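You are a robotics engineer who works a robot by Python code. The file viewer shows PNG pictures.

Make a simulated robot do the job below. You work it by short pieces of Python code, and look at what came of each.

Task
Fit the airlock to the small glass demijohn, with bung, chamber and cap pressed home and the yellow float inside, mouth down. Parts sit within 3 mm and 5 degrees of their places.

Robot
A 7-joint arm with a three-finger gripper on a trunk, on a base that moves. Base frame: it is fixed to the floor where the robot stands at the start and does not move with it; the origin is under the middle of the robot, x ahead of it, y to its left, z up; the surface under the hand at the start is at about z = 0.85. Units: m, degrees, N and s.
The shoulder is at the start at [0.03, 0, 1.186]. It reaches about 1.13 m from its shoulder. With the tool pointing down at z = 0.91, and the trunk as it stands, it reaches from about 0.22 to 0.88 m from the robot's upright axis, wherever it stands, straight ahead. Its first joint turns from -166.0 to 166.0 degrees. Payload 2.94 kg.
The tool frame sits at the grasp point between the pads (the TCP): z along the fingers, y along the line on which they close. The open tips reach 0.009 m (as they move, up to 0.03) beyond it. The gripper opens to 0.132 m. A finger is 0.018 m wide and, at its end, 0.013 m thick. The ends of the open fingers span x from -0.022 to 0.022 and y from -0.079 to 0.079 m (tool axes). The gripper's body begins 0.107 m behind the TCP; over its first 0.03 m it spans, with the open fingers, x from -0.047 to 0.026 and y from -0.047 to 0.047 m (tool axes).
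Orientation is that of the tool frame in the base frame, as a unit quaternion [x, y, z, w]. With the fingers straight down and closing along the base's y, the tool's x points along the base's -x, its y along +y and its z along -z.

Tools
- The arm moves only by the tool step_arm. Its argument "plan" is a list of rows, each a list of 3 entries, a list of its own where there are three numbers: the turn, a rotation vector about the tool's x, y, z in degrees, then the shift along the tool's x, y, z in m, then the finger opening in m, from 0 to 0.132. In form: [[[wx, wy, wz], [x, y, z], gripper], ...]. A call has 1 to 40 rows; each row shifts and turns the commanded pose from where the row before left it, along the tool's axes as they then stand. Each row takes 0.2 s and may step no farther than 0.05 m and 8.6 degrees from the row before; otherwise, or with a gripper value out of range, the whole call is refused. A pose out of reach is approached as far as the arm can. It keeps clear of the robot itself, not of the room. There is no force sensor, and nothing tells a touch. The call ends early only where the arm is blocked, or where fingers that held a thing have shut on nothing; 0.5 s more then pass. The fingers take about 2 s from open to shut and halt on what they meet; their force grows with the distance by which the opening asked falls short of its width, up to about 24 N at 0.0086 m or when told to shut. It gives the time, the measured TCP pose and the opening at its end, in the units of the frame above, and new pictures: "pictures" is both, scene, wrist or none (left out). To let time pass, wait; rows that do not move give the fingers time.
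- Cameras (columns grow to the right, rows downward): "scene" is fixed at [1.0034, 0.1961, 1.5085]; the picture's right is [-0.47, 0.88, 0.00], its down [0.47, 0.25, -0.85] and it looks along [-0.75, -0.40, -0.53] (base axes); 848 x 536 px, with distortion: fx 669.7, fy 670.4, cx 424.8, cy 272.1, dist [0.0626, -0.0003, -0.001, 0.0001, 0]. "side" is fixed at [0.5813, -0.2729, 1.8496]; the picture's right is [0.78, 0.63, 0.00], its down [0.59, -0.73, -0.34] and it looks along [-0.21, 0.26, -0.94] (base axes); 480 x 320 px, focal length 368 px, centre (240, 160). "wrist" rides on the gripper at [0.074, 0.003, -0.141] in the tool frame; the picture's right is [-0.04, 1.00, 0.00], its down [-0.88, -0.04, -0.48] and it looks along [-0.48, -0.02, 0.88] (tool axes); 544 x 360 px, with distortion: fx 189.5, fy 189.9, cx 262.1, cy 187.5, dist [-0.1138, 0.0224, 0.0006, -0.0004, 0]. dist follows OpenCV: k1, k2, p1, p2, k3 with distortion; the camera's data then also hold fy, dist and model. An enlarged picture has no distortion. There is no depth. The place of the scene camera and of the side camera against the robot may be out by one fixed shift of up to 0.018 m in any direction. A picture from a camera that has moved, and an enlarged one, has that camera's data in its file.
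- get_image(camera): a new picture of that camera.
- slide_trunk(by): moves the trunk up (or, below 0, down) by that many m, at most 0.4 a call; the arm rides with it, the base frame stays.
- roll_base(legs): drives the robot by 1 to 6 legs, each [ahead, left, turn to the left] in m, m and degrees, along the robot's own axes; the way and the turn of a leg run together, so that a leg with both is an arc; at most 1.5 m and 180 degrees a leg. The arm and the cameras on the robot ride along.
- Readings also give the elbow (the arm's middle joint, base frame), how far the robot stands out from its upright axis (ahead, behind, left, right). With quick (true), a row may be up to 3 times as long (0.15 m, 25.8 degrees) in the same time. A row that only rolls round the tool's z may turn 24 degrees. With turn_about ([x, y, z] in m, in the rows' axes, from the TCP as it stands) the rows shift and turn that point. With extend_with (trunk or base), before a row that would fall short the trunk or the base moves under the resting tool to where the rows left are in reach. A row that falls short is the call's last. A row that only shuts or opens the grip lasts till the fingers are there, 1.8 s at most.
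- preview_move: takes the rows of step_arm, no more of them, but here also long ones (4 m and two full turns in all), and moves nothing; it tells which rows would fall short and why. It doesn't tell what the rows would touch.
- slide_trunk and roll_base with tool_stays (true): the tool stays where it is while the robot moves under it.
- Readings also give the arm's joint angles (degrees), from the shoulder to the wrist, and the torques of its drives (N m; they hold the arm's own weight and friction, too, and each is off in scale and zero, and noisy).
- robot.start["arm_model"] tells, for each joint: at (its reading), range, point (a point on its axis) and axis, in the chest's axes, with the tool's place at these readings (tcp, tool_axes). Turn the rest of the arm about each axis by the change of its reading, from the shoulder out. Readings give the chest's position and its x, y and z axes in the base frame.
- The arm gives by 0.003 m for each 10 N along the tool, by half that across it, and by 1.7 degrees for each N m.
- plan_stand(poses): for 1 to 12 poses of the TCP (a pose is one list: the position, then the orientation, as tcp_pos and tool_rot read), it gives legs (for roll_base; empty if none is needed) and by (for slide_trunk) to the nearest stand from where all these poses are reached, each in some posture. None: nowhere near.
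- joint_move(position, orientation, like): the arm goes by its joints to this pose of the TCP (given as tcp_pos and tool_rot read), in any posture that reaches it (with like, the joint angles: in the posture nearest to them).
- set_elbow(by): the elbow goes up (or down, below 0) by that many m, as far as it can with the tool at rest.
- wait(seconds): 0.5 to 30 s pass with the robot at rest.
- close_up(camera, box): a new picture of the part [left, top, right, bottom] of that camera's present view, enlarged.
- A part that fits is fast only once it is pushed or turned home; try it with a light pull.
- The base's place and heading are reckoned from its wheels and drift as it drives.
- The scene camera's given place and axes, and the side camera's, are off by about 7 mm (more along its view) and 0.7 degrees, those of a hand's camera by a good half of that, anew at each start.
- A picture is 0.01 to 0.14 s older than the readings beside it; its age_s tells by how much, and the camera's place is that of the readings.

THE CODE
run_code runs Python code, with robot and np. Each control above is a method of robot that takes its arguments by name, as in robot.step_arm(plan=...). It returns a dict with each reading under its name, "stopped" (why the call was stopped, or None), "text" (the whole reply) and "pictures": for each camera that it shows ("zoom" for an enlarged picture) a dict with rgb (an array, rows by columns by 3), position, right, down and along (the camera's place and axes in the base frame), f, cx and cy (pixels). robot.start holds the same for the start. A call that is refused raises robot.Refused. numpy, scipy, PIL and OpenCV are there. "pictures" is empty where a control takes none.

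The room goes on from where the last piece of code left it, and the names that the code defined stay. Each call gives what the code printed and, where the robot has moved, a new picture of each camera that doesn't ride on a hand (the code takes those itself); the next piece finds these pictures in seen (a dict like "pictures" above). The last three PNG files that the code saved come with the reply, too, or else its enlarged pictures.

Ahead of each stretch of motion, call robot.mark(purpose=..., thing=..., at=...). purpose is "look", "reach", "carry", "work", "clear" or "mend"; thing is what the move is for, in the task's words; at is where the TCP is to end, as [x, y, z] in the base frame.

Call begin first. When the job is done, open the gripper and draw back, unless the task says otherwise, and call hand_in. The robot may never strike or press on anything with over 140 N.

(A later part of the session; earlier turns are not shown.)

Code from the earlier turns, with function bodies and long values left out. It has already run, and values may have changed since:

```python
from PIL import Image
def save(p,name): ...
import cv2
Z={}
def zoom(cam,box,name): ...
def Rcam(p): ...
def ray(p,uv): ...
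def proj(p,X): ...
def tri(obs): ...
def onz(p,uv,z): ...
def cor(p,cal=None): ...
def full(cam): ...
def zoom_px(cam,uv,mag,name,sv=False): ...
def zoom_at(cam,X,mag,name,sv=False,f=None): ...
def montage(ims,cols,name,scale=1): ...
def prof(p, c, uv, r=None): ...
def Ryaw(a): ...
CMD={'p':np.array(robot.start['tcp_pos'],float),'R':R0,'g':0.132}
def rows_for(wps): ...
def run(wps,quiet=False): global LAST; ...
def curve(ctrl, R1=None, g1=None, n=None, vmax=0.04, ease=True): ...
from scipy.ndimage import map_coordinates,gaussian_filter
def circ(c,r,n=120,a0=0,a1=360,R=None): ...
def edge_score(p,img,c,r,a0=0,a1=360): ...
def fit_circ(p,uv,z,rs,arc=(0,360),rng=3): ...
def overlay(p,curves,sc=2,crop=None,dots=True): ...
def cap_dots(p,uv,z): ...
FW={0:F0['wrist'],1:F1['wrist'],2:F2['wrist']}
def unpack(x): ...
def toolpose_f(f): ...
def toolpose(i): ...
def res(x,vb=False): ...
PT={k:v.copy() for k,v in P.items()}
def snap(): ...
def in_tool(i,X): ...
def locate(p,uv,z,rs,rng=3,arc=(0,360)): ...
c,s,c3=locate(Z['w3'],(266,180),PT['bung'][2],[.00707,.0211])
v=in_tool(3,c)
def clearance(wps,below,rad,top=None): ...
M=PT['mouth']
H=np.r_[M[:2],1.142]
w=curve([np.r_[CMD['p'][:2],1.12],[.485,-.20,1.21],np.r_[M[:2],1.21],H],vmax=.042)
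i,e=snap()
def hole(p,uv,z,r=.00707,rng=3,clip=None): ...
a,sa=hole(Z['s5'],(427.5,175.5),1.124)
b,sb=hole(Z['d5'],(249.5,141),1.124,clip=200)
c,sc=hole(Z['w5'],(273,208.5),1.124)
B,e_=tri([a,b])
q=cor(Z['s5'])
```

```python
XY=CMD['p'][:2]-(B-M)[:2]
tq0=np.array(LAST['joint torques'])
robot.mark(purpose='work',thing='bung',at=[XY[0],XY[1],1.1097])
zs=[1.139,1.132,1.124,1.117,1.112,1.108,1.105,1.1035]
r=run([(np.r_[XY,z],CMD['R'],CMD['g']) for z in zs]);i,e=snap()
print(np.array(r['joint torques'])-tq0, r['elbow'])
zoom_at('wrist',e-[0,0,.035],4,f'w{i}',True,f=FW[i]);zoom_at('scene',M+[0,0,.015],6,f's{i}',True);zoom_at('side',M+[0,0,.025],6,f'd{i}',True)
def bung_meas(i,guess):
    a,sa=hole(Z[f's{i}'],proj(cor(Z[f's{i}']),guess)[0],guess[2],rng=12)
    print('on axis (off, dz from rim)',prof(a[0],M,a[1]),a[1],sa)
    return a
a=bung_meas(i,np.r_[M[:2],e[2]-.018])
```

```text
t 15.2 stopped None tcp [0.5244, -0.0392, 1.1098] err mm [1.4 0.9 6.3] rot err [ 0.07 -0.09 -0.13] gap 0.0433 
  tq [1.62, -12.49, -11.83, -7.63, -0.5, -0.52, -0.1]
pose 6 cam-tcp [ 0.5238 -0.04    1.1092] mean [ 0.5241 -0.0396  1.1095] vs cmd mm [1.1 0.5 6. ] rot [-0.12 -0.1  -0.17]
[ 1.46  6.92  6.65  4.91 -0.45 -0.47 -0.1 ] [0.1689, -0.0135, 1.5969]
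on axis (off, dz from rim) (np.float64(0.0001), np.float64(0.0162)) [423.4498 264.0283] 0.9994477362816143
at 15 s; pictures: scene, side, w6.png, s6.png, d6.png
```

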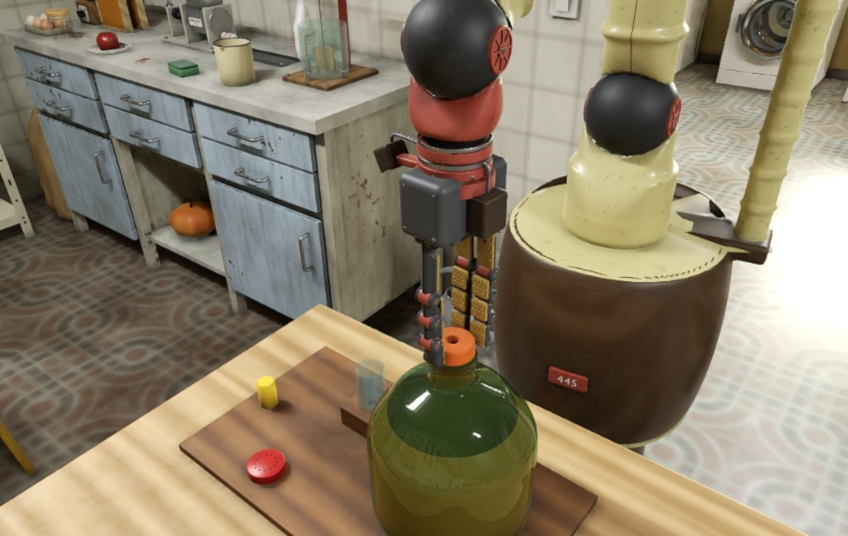

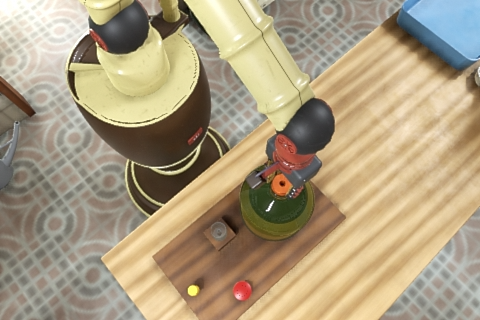

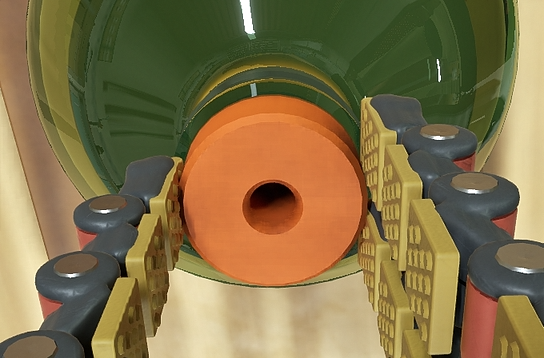

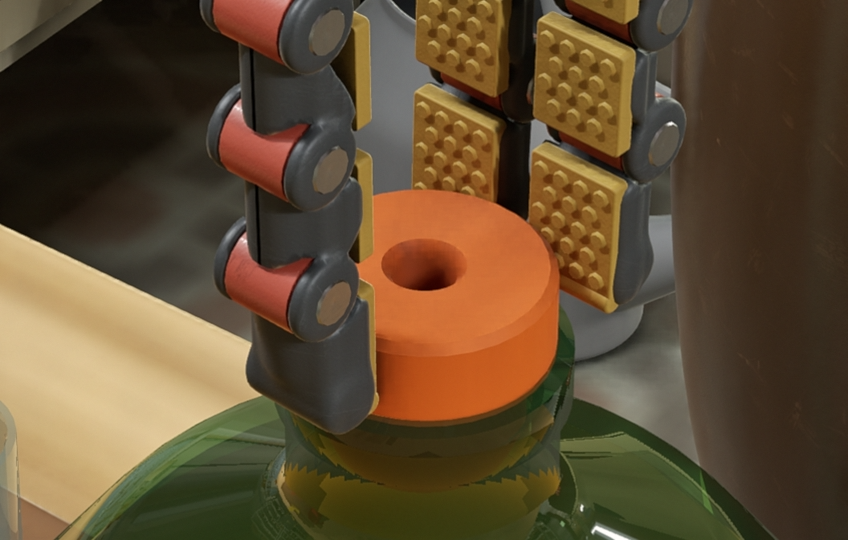

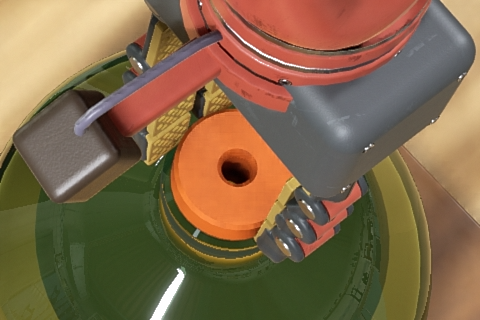

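```python
r=run([(np.r_[XY,z],CMD['R'],CMD['g']) for z in [1.1015,1.1005]]);i,e=snap()
print(np.array(r['joint torques'])-tq0)
zoom_at('scene',M+[0,0,.015],6,f's{i}',True)
a=bung_meas(i,np.r_[M[:2],1.0918])
```

```text
t 15.9 stopped None tcp [0.5236, -0.0403, 1.109] err mm [ 0.6 -0.2  8.5] rot err [-0.09 -0.07 -0.22] gap 0.0431 
  tq [0.18, -12.01, -10.7, -6.78, -0.33, -0.79, -0.19]
pose 7 cam-tcp [ 0.5241 -0.0396  1.1073] mean [ 0.5238 -0.04    1.1081] vs cmd mm [0.8 0.1 7.6] rot [-0.1  -0.05 -0.33]
[ 0.02  7.4   7.78  5.76 -0.28 -0.74 -0.19]
on axis (off, dz from rim) (np.float64(0.0001), np.float64(0.0162)) [423.3862 264.2539] 0.9984246732207356
at 16 s; pictures: scene, side, s7.png
```

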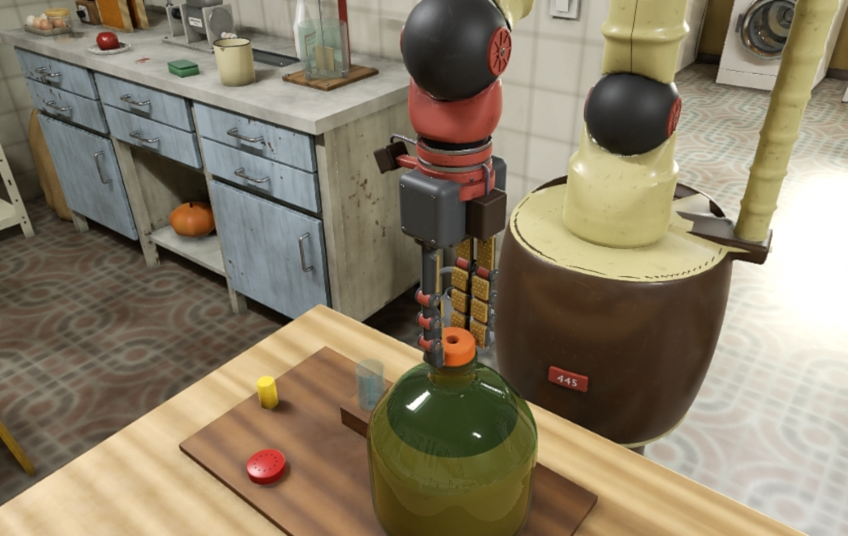

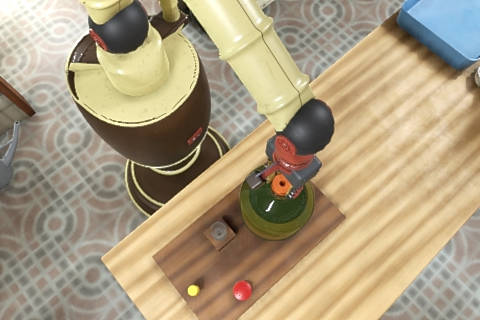

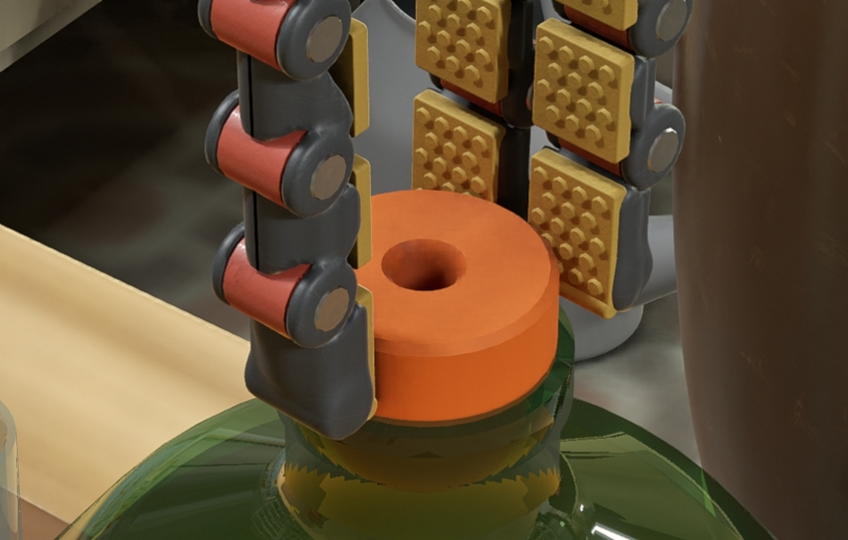

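```python
r=run([(np.r_[XY,z],CMD['R'],CMD['g']) for z in [1.105,1.109,1.1105]]);i,e=snap()
print(np.array(r['joint torques'])-tq0)
zoom_at('scene',M+[0,0,.015],6,f's{i}',True)
a=bung_meas(i,np.r_[M[:2],1.0918])
```

```text
t 16.7 stopped None tcp [0.5236, -0.0403, 1.1089] err mm [ 0.6 -0.2 -1.6] rot err [-0.16  0.02 -0.13] gap 0.0431 
  tq [0.66, -22.81, -20.62, -12.84, -0.27, 0.54, -0.15]
pose 8 cam-tcp [ 0.5239 -0.0405  1.1084] mean [ 0.5238 -0.0404  1.1086] vs cmd mm [ 0.8 -0.3 -1.9] rot [-0.12 -0.02 -0.25]
[ 0.5  -3.4  -2.14 -0.3  -0.22  0.59 -0.15]
on axis (off, dz from rim) (np.float64(0.0001), np.float64(0.0162)) [423.3903 264.0335] 0.9986735402632361
at 17 s; pictures: scene, side, s8.png
```

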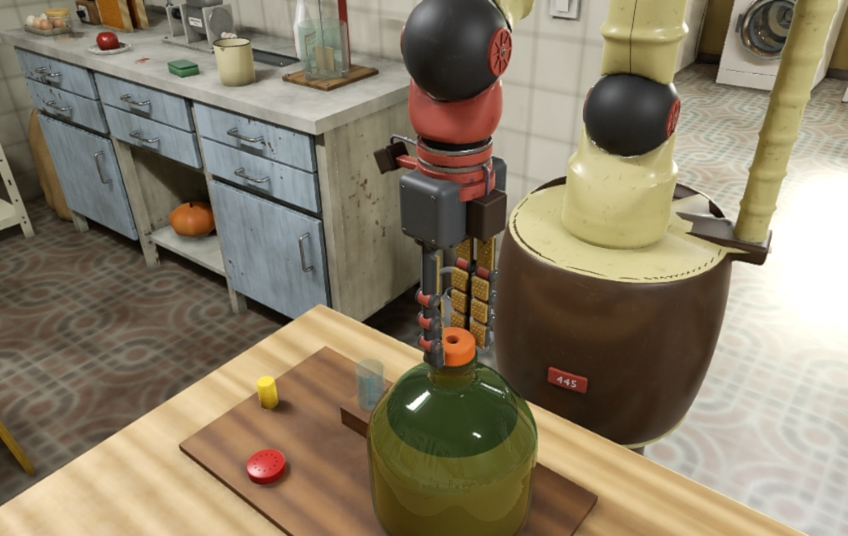

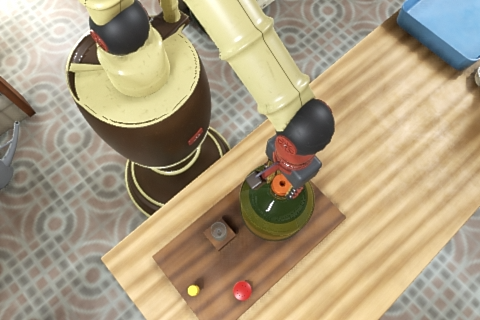

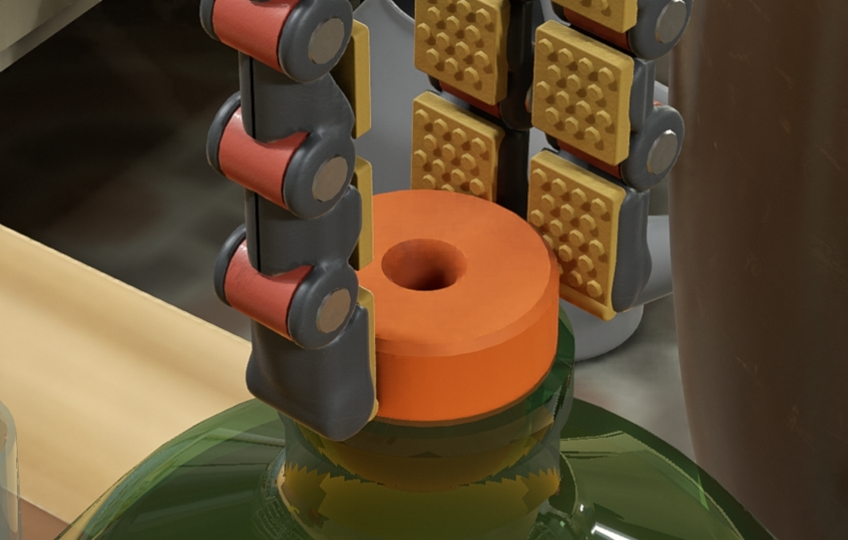

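```python
BUNG=np.r_[M[:2],M[2]+.0162]
robot.mark(purpose='clear',thing='bung',at=[XY[0],XY[1],1.14])
r=run([(CMD['p'],CMD['R'],0.060)])
CMD['p']=CMD['p']+[0.0008,-0.0001,0]
C=PT['chamber'];G=np.r_[C[:2],0.948]
w=curve([np.r_[CMD['p'][:2],1.19],[.49,-.13,1.19],np.r_[C[:2],1.15],np.r_[C[:2],1.06],G],g1=0.055,vmax=.04)
w=[(p,R,0.060 if j<5 else 0.055) for j,(p,R,g) in enumerate(w)]
print(np.array([x[0] for x in w]))
robot.mark(purpose='reach',thing='chamber',at=G.tolist())
r=run(w);i,e=snap()
zoom_at('wrist',C,3,f'w{i}',True,f=FW[i]);zoom_at('scene',C-[0,0,.02],6,f's{i}',True)
c,s,c3=locate(Z[f'w{i}'],proj(cor(Z[f'w{i}']),C)[0],C[2],[.019,.017],rng=6);print(in_tool(i,c),s,in_tool(i,c3))
zoom_at('scene',BUNG,6,'s_bung',True);zoom_at('side',BUNG,6,'d_bung')
```

```text
t 17.7 stopped None tcp [0.5258, -0.0407, 1.1101] err mm [ 2.8 -0.6 -0.4] rot err [-0.14  0.18 -0.13] gap 0.0605 
  tq [0.56, -20.61, -18.64, -11.42, 0.06, 0.13, -0.1]
[[ 0.5237 -0.0404  1.1158]
 [ 0.5228 -0.0428  1.1302]
 [ 0.5188 -0.053   1.1498]
 [ 0.5096 -0.0757  1.1645]
 [ 0.4967 -0.1064  1.1656]
 [ 0.4833 -0.1371  1.1511]
 [ 0.4723 -0.1611  1.1235]
 [ 0.4654 -0.1757  1.0888]
 [ 0.4618 -0.1831  1.053 ]
 [ 0.4602 -0.1863  1.0195]
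 [ 0.4597 -0.1873  0.9906]
 [ 0.4595 -0.1875  0.968 ]
 [ 0.4595 -0.1876  0.9533]
 [ 0.4595 -0.1876  0.948 ]]
t 21.7 stopped None tcp [0.4585, -0.1881, 0.9482] err mm [-1.  -0.5  0.2] rot err [-0.16  0.02 -0.13] gap 0.0551 
  tq [0.09, -21.82, -18.35, -8.28, 0.02, 0.13, -0.02]
pose 9 cam-tcp [ 0.4589 -0.1873  0.9484] mean [ 0.4587 -0.1877  0.9483] vs cmd mm [-0.8 -0.1  0.3] rot [-0.16 -0.02 -0.09]
[-0.0006 -0.0009 -0.0022] 0.9956820338290531 [-0.0009 -0.0009 -0.0016]
at 22 s; pictures: scene, side, w9.png, s9.png, s_bung.png
```

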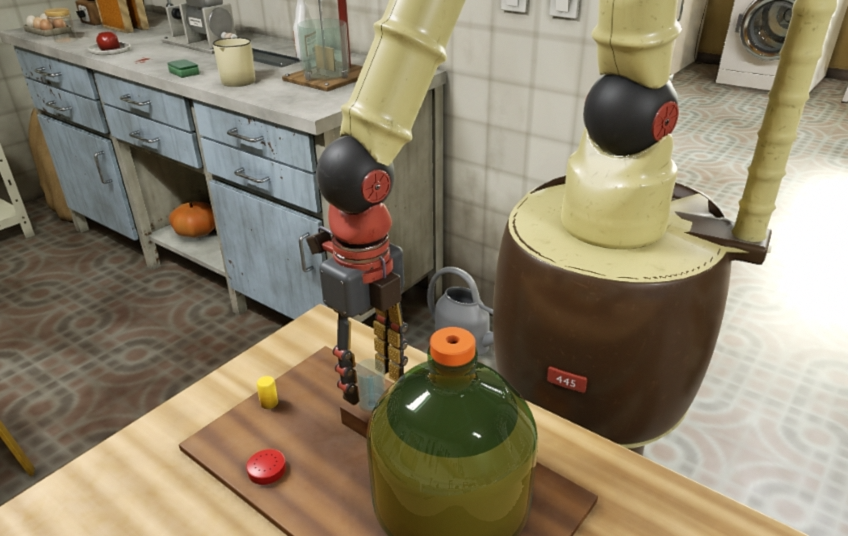

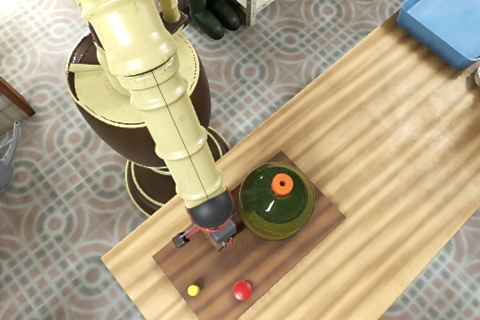

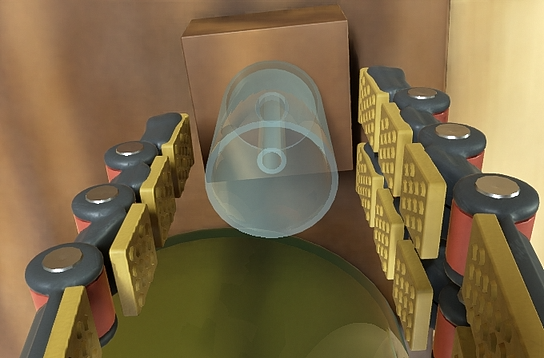

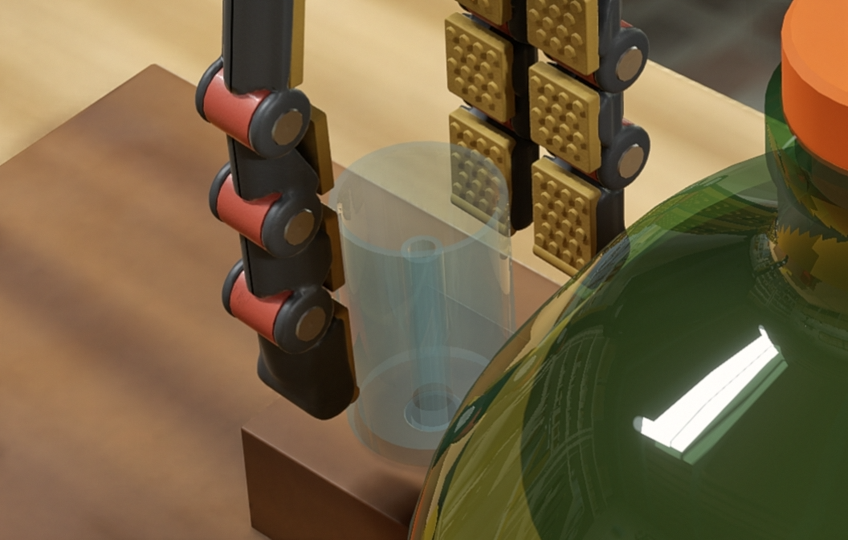

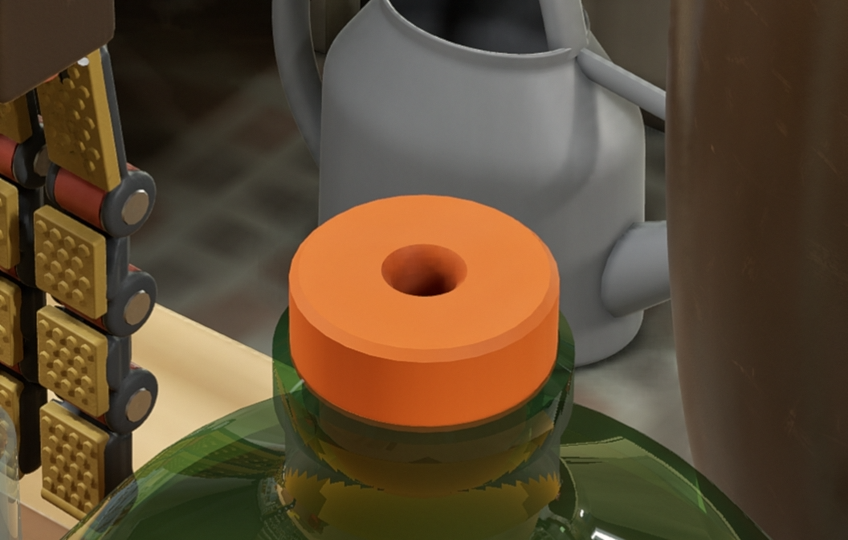

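```python
G=CMD['p']+[0.0009,0.0002,0]
r=run([(G,CMD['R'],0.048),(G,CMD['R'],0.024)]);i,e=snap()
zoom_at('wrist',C,3,f'w{i}',f=FW[i])
c,s,c3=locate(Z[f'w{i}'],proj(cor(Z[f'w{i}']),C)[0],C[2],[.019,.017],rng=6);print(in_tool(i,c),s,in_tool(i,c3))
if 0.033<r['finger_gap']<0.039:
    robot.mark(purpose='carry',thing='chamber',at=[M[0],M[1],1.15])
    H=np.r_[M[:2]-[.001,0],1.192]
    w1=[(G+[0,0,d],CMD['R'],CMD['g']) for d in (.004,.014,.029,.048)]
    keep=CMD['p'].copy();CMD['p']=w1[-1][0]
    w2=curve([np.r_[G[:2],1.16],[.47,-.16,1.25],np.r_[H[:2],1.25],H],n=200,ease=False);CMD['p']=keep
    st=np.array([2.4,2.9,3.3,3.5,3.5,3.4,3.1,2.7,2.2,1.6,1.0,.4]);idx=np.round(np.cumsum(st)/st.sum()*200).astype(int)-1
    w=w1+[w2[j] for j in idx]
    cl=clearance(w,.088,.02,top=1.092);print(cl)
    if cl[:-1,3].min()>.012:
        r=run(w);i,e=snap()
        zoom_at('wrist',e-[0,0,.04],3.5,f'w{i}',True,f=FW[i]);zoom_at('scene',e-[0,0,.052],3.3,f's{i}',True);zoom_at('side',e-[0,0,.05],6,f'd{i}',True)
```

```text
t 23.0 stopped None tcp [0.461, -0.1884, 0.9485] err mm [ 0.6 -1.   0.5] rot err [ 0.02  0.16 -0.06] gap 0.0367 
  tq [0.48, -21.99, -17.87, -8.3, 0.03, 0.01, -0.09]
pose 10 cam-tcp [ 0.4602 -0.1872  0.9477] mean [ 0.4606 -0.1878  0.9481] vs cmd mm [ 0.2 -0.4  0.1] rot [-0.07  0.13 -0.07]
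[ 0.0005  0.0007 -0.0029] 0.9898659896072889 [-0.0003  0.0007 -0.0015]
[[ 0.4604 -0.1874  0.948   0.0407]
 [ 0.4604 -0.1874  0.952   0.0407]
 [ 0.4604 -0.1874  0.962   0.0407]
 [ 0.4604 -0.1874  0.977   0.0407]
 [ 0.4604 -0.1874  0.996   0.0407]
 [ 0.4605 -0.187   1.024   0.0403]
 [ 0.4611 -0.1855  1.0572  0.0387]
 [ 0.4627 -0.1814  1.0955  0.0351]
 [ 0.4661 -0.1727  1.1364  0.0502]
 [ 0.4721 -0.158   1.1734  0.065 ]
 [ 0.4818 -0.1348  1.2045  0.0629]
 [ 0.4934 -0.1072  1.2223  0.0508]
 [ 0.5055 -0.0787  1.2271  0.0471]
 [ 0.5154 -0.0556  1.2203  0.0403]
 [ 0.5208 -0.0431  1.2071  0.0271]
 [ 0.5222 -0.0399  1.1972  0.0172]
 [ 0.5224 -0.0395  1.192   0.012 ]]
t 27.4 stopped None tcp [0.5227, -0.0413, 1.1915] err mm [ 0.3 -1.8 -0.5] rot err [ 0.02  0.16 -0.06] gap 0.0367 
  tq [-0.23, -19.05, -18.35, -12.63, -0.06, 0.1, -0.03]
pose 11 cam-tcp [ 0.523  -0.0402  1.1918] mean [ 0.5229 -0.0407  1.1917] vs cmd mm [ 0.5 -1.2 -0.3] rot [-0.13  0.09 -0.14]
at 27 s; pictures: scene, side, w11.png, s11.png, d11.png
```

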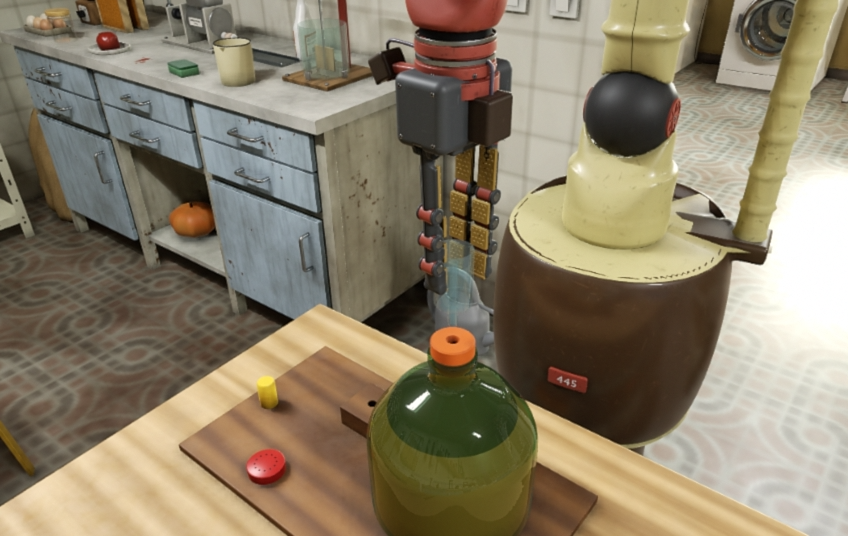

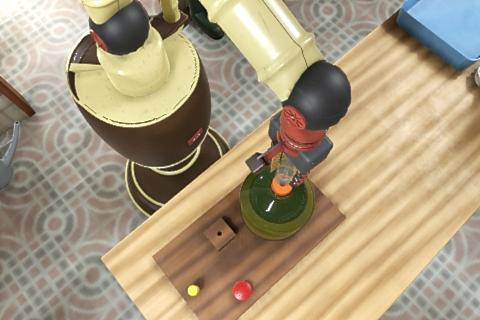

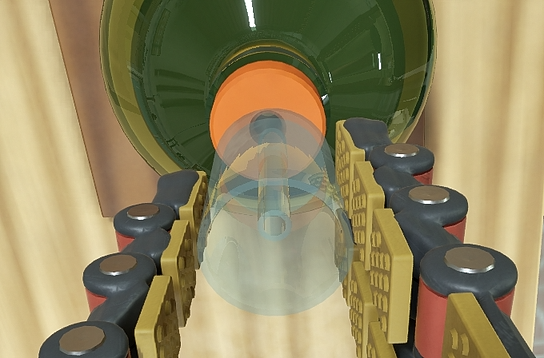

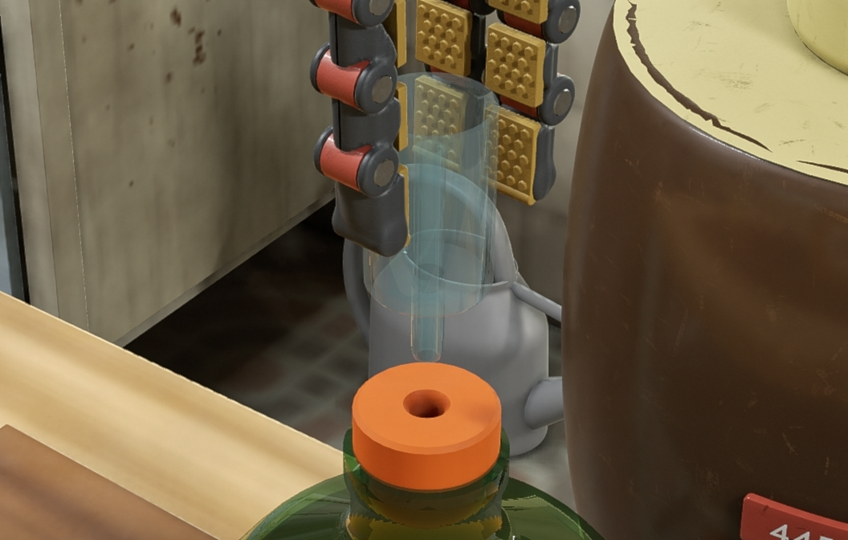

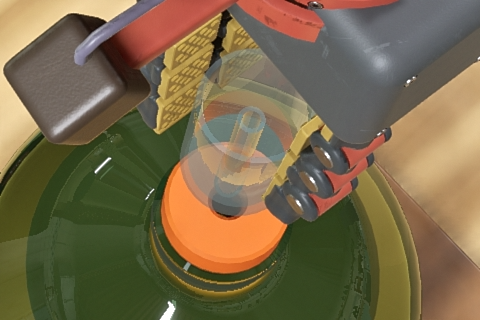

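```python
i=11
a,sa=hole(Z['s_bung'],(424,270),BUNG[2]);b,sb=hole(Z['d_bung'],proj(cor(Z['d_bung']),BUNG)[0],BUNG[2],clip=200);BUNG2,er=tri([a,b]);print(BUNG2,er,sa,sb)
T=np.r_[M[:2],1.194]
zoom_at('scene',T-[0,0,.075],6,'s11b');zoom_at('scene',T-[0,0,.025],6,'s11a');zoom_at('wrist',T-[0,0,.06],6,'w11b',f=FW[11])
def enh(p,clip=3):
    q=dict(p);l=cv2.cvtColor(p['rgb'].astype(np.uint8),cv2.COLOR_RGB2LAB);l[...,0]=cv2.createCLAHE(clip,(4,4)).apply(l[...,0]);q['rgb']=cv2.cvtColor(l,cv2.COLOR_LAB2RGB);return q
def chm(T): return [circ(T,.019,30),circ(T-[0,0,.0133],.004,12),circ(T-[0,0,.06],.019,30),circ(T-[0,0,.085],.0045,12),circ(BUNG2,.007,16)]
montage([overlay(enh(cor(Z[n])),chm(T),sc,(proj(cor(Z[n]),T-[0,0,dz])[0],700)) for n,sc,dz in [('s11a',1.5,.025),('s11b',1.8,.075),('w11b',2,.06),('d11',3.2,.05)]],2,'m.png')
```

```text
[ 0.5234 -0.0396  1.092 ] [0.0, 0.0] 1.0012229774951984 1.000078429433014
at 27 s; pictures: m.png
```

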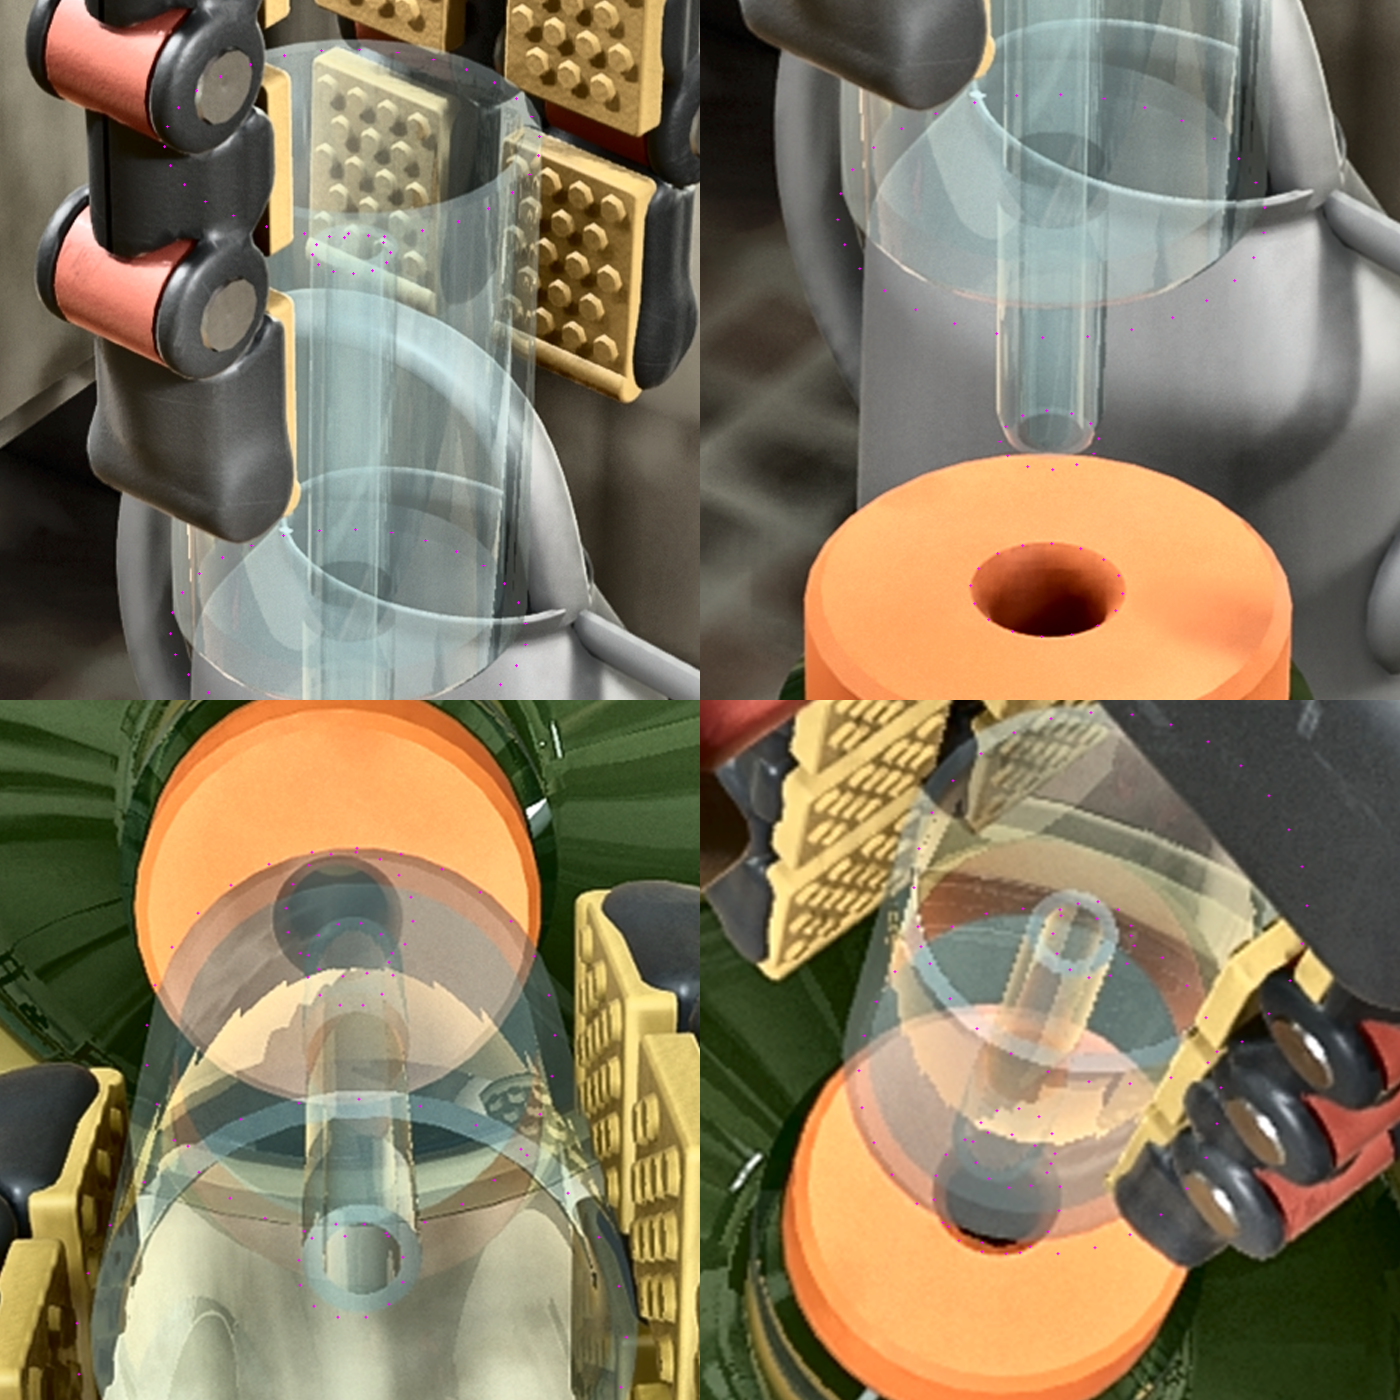

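```python
XY=CMD['p'][:2]+[0.0003,0.0003]
tq0=np.array(LAST['joint torques'])
robot.mark(purpose='work',thing='chamber',at=[XY[0],XY[1],1.148])
zs=[1.189,1.183,1.177,1.171,1.164,1.157,1.151,1.147,1.144,1.142]
r=run([(np.r_[XY,z],CMD['R'],CMD['g']) for z in zs]);i,e=snap()
print(np.array(r['joint torques'])-tq0)
zoom_at('wrist',e-[0,0,.035],4,f'w{i}',True,f=FW[i]);zoom_at('scene',M+[0,0,.04],5,f's{i}',True);zoom_at('side',M+[0,0,.045],6,f'd{i}',True)
```

```text
t 29.5 stopped None tcp [0.5243, -0.0393, 1.1497] err mm [ 1.6 -0.1  7.7] rot err [-0.09 -0.07 -0.06] gap 0.0367 
  tq [-0.14, -10.65, -9.51, -5.32, -0.03, 0.84, -0.04]
pose 12 cam-tcp [ 0.5251 -0.0412  1.1486] mean [ 0.5247 -0.0403  1.1492] vs cmd mm [ 2.1 -1.1  7.2] rot [-0.24 -0.1  -0.19]
[ 0.09  8.4   8.84  7.31  0.03  0.74 -0.01]
at 30 s; pictures: scene, side, w12.png, s12.png, d12.png
```

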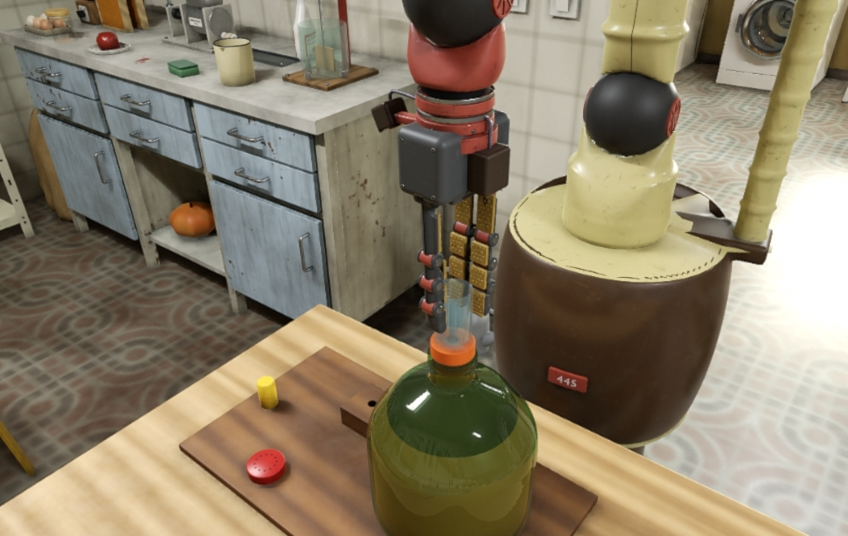

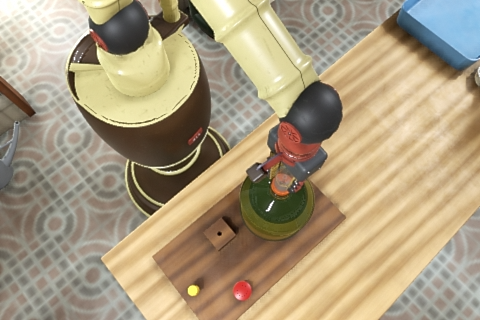

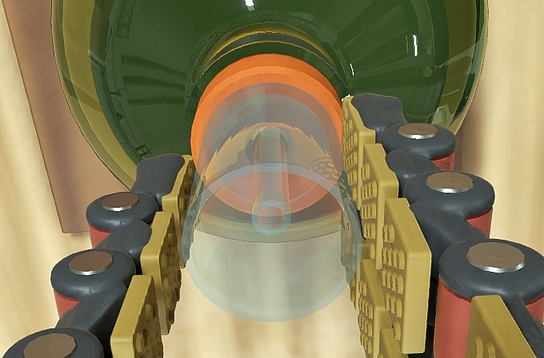

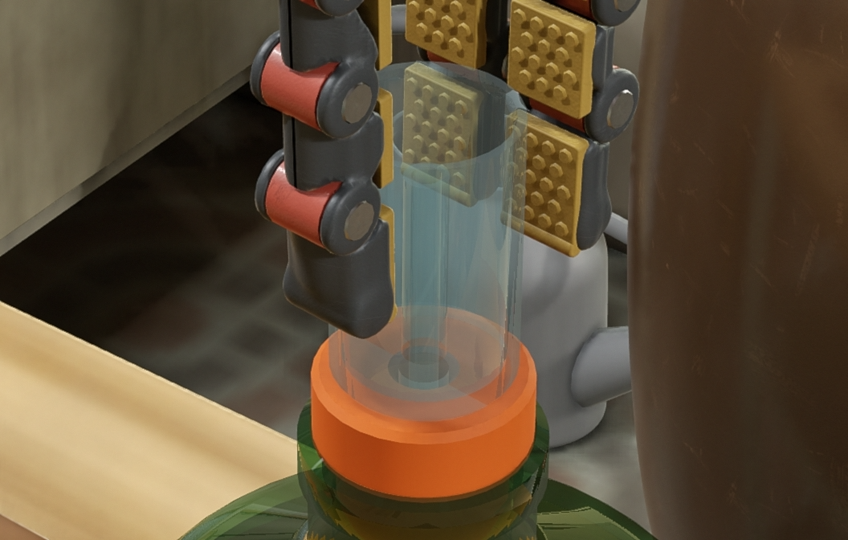

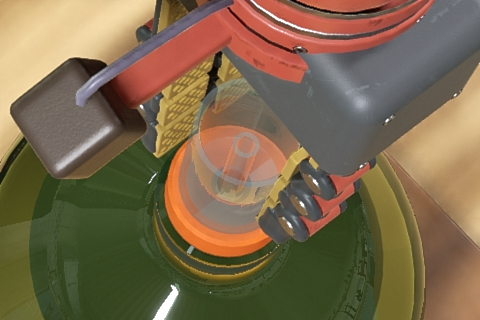

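```python
print('block top',tri([(cor(Z['sA']),(335,342)),(cor(Z['dA']),(275,202))]))
zoom_at('scene',[.4595,-.1876,.89],6,'s_blk');zoom_at('side',[.4595,-.1876,.89],6,'d_blk')
hs=[hole(Z[n],proj(cor(Z[n]),np.array([.4595,-.1876,.8906]))[0],.8906,r=.0055,rng=4.5) for n in ('s_blk','d_blk')];print(tri([h[0] for h in hs]),[h[1] for h in hs])
T=np.r_[M[:2],1.152]
zoom_at('scene',M+[0,0,.045],6,'s12b')
q=cor(Z['s12b']);img=gaussian_filter(q['rgb'].astype(float),(.9,.9,0))
for z in np.arange(1.149,1.156,.0005): print(round(z,4),round(edge_score(q,img,np.r_[M[:2],z],.019,0,240),2),round(edge_score(q,img,np.r_[M[:2],z],.017,0,240),2))
Image.fromarray(overlay(enh(q),[circ(T,.019,30),circ(T,.017,30),circ(BUNG2,.0211,40),circ(BUNG2,.007,16)],1.6)).save('m.png')
montage([enh(Z['scene0_chamber'])['rgb'],enh(Z['sA'])['rgb']],1,'m2.png')
```

```text
block top (array([ 0.4839, -0.2224,  0.8896]), [0.8, 0.8])
(array([ 0.4594, -0.1879,  0.8903]), [0.0, 0.0]) [np.float64(1.1166379097112078), np.float64(1.1085160108085819)]
1.149 2.28 2.47
1.1495 2.3 2.33
1.15 2.31 2.17
1.1505 2.25 2.18
1.151 2.4 2.32
1.1515 2.89 2.43
1.152 4.22 3.01
1.1525 3.26 2.59
1.153 2.55 2.95
1.1535 2.93 3.14
1.154 2.76 2.83
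1.1545 2.36 2.52
1.155 2.32 2.37
1.1555 2.26 2.38
at 30 s; pictures: m.png, m2.png
```

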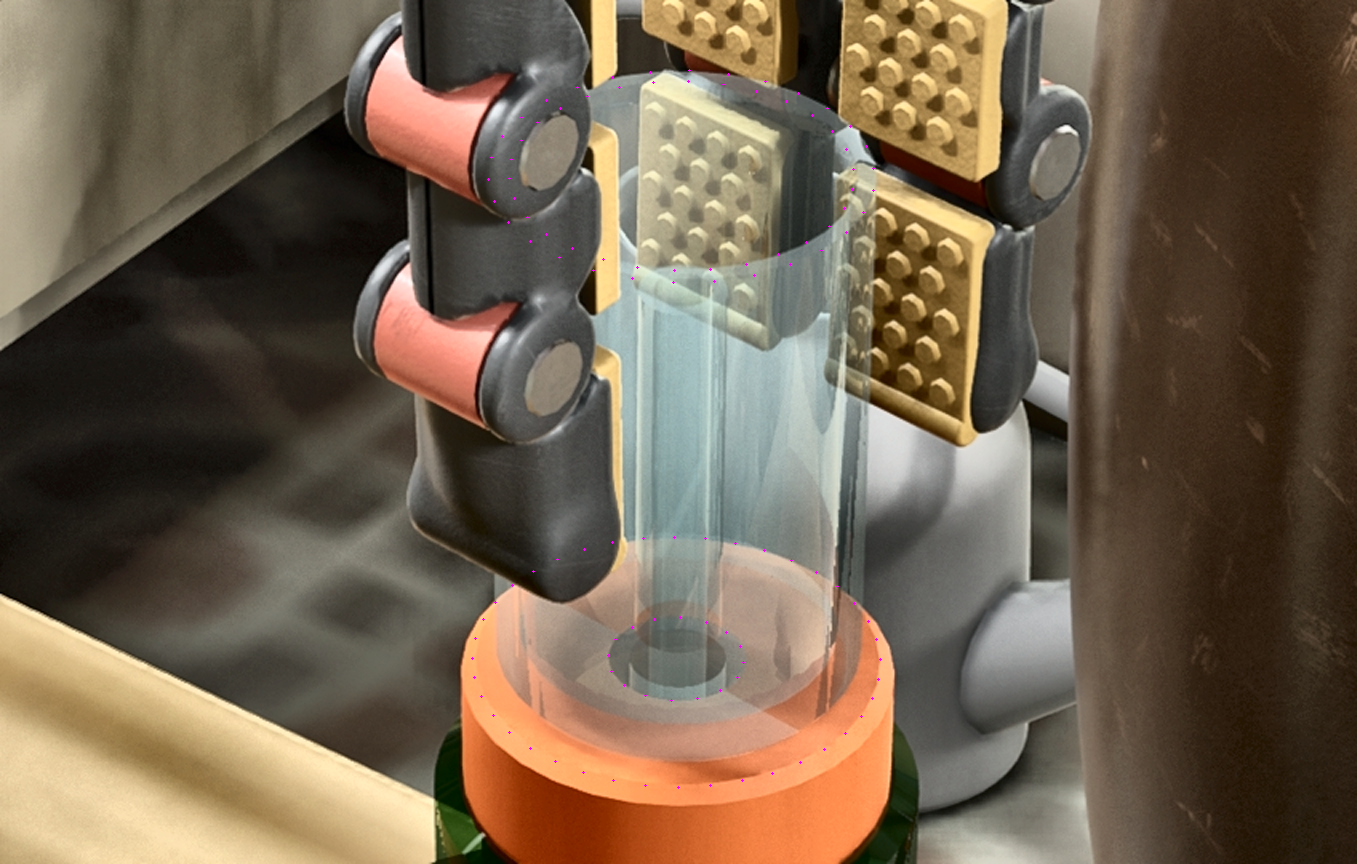

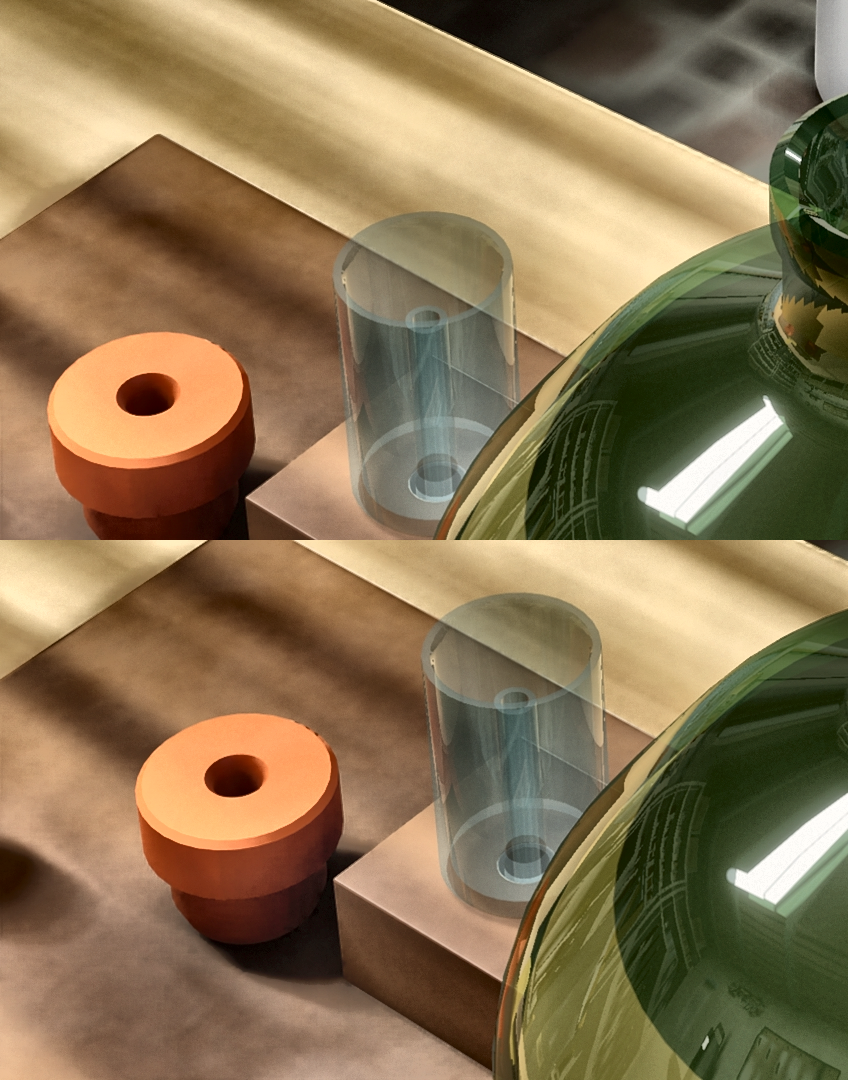

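```python
r=run([(np.r_[XY,z],CMD['R'],CMD['g']) for z in [1.146,1.1495,1.151]]);i,e=snap()
print(np.array(r['joint torques'])-tq0)
zoom_at('scene',M+[0,0,.045],6,f's{i}',True)
for n in ('s12b',f's{i}'):
    q=cor(Z[n]);img=gaussian_filter(q['rgb'].astype(float),(.9,.9,0));zz=np.arange(1.150,1.156,.0001)
    print(n,zz[np.argmax([edge_score(q,img,np.r_[M[:2],z],.019,0,240) for z in zz])])
```

```text
t 30.5 stopped None tcp [0.5216, -0.0383, 1.1504] err mm [-1.1  0.9 -0.6] rot err [-0.13 -0.39 -0.06] gap 0.0367 
  tq [0.12, -18.87, -17.31, -10.74, -0.05, 1.17, -0.05]
pose 13 cam-tcp [ 0.5235 -0.039   1.1507] mean [ 0.5225 -0.0386  1.1505] vs cmd mm [-0.1  0.6 -0.5] rot [-0.15 -0.37 -0.1 ]
[ 0.35  0.18  1.04  1.89  0.01  1.07 -0.02]
s12b 1.1519999999999997
s13 1.1542999999999994
at 31 s; pictures: scene, side, s13.png
```

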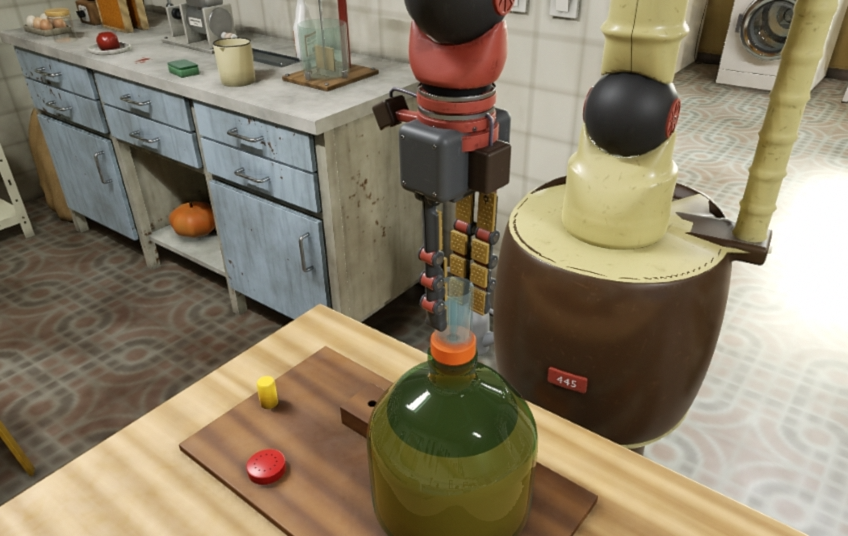

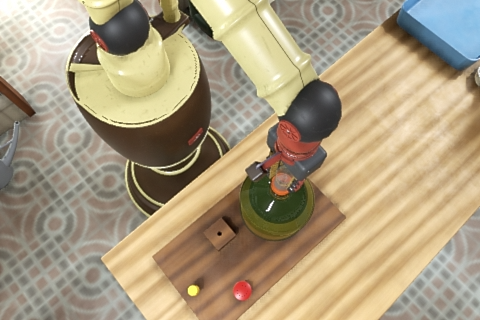

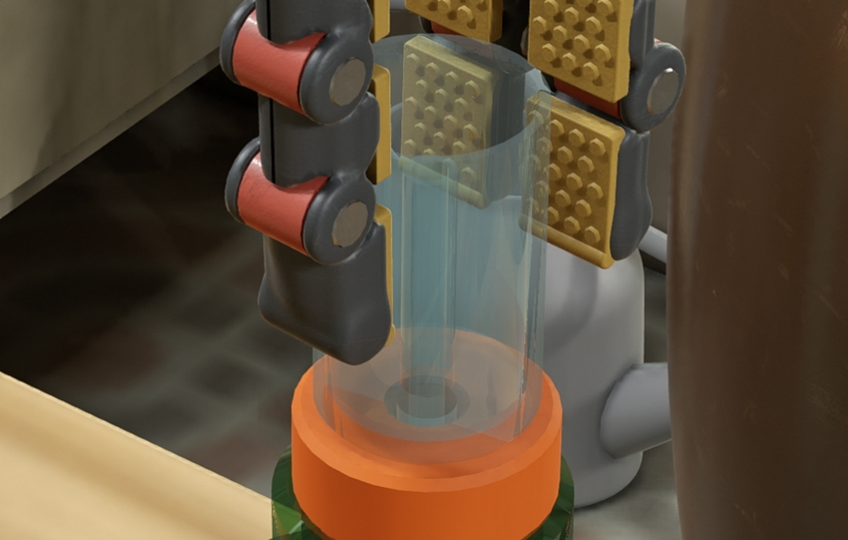

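```python
A=Z['s12b']['rgb'];Bi=Z['s13']['rgb']
zoom_at('scene',M+[0,0,.04],5,'s13c');zoom_at('side',M+[0,0,.045],6,'d13');zoom_at('scene',BUNG,6,'s13d');zoom_at('wrist',e-[0,0,.035],4,'w13',f=FW[13])
def diff(a,b): return np.clip(128+2*(b.astype(float)-a),0,255).astype(np.uint8)
cr=lambda a:a[:,200:660]
montage([cr(Z['s12']['rgb']),cr(Z['s13c']['rgb']),cr(diff(Z['s12']['rgb'],Z['s13c']['rgb'])),cr(Z['s_bung']['rgb']),cr(Z['s13d']['rgb']),cr(diff(Z['s_bung']['rgb'],Z['s13d']['rgb']))],3,'m.png')
montage([Z['d12']['rgb'],Z['d13']['rgb'],diff(Z['d12']['rgb'],Z['d13']['rgb']),Z['w12']['rgb'],Z['w13']['rgb'],diff(Z['w12']['rgb'],Z['w13']['rgb'])],3,'m2.png')
```

```text
at 31 s; pictures: m.png, m2.png
```

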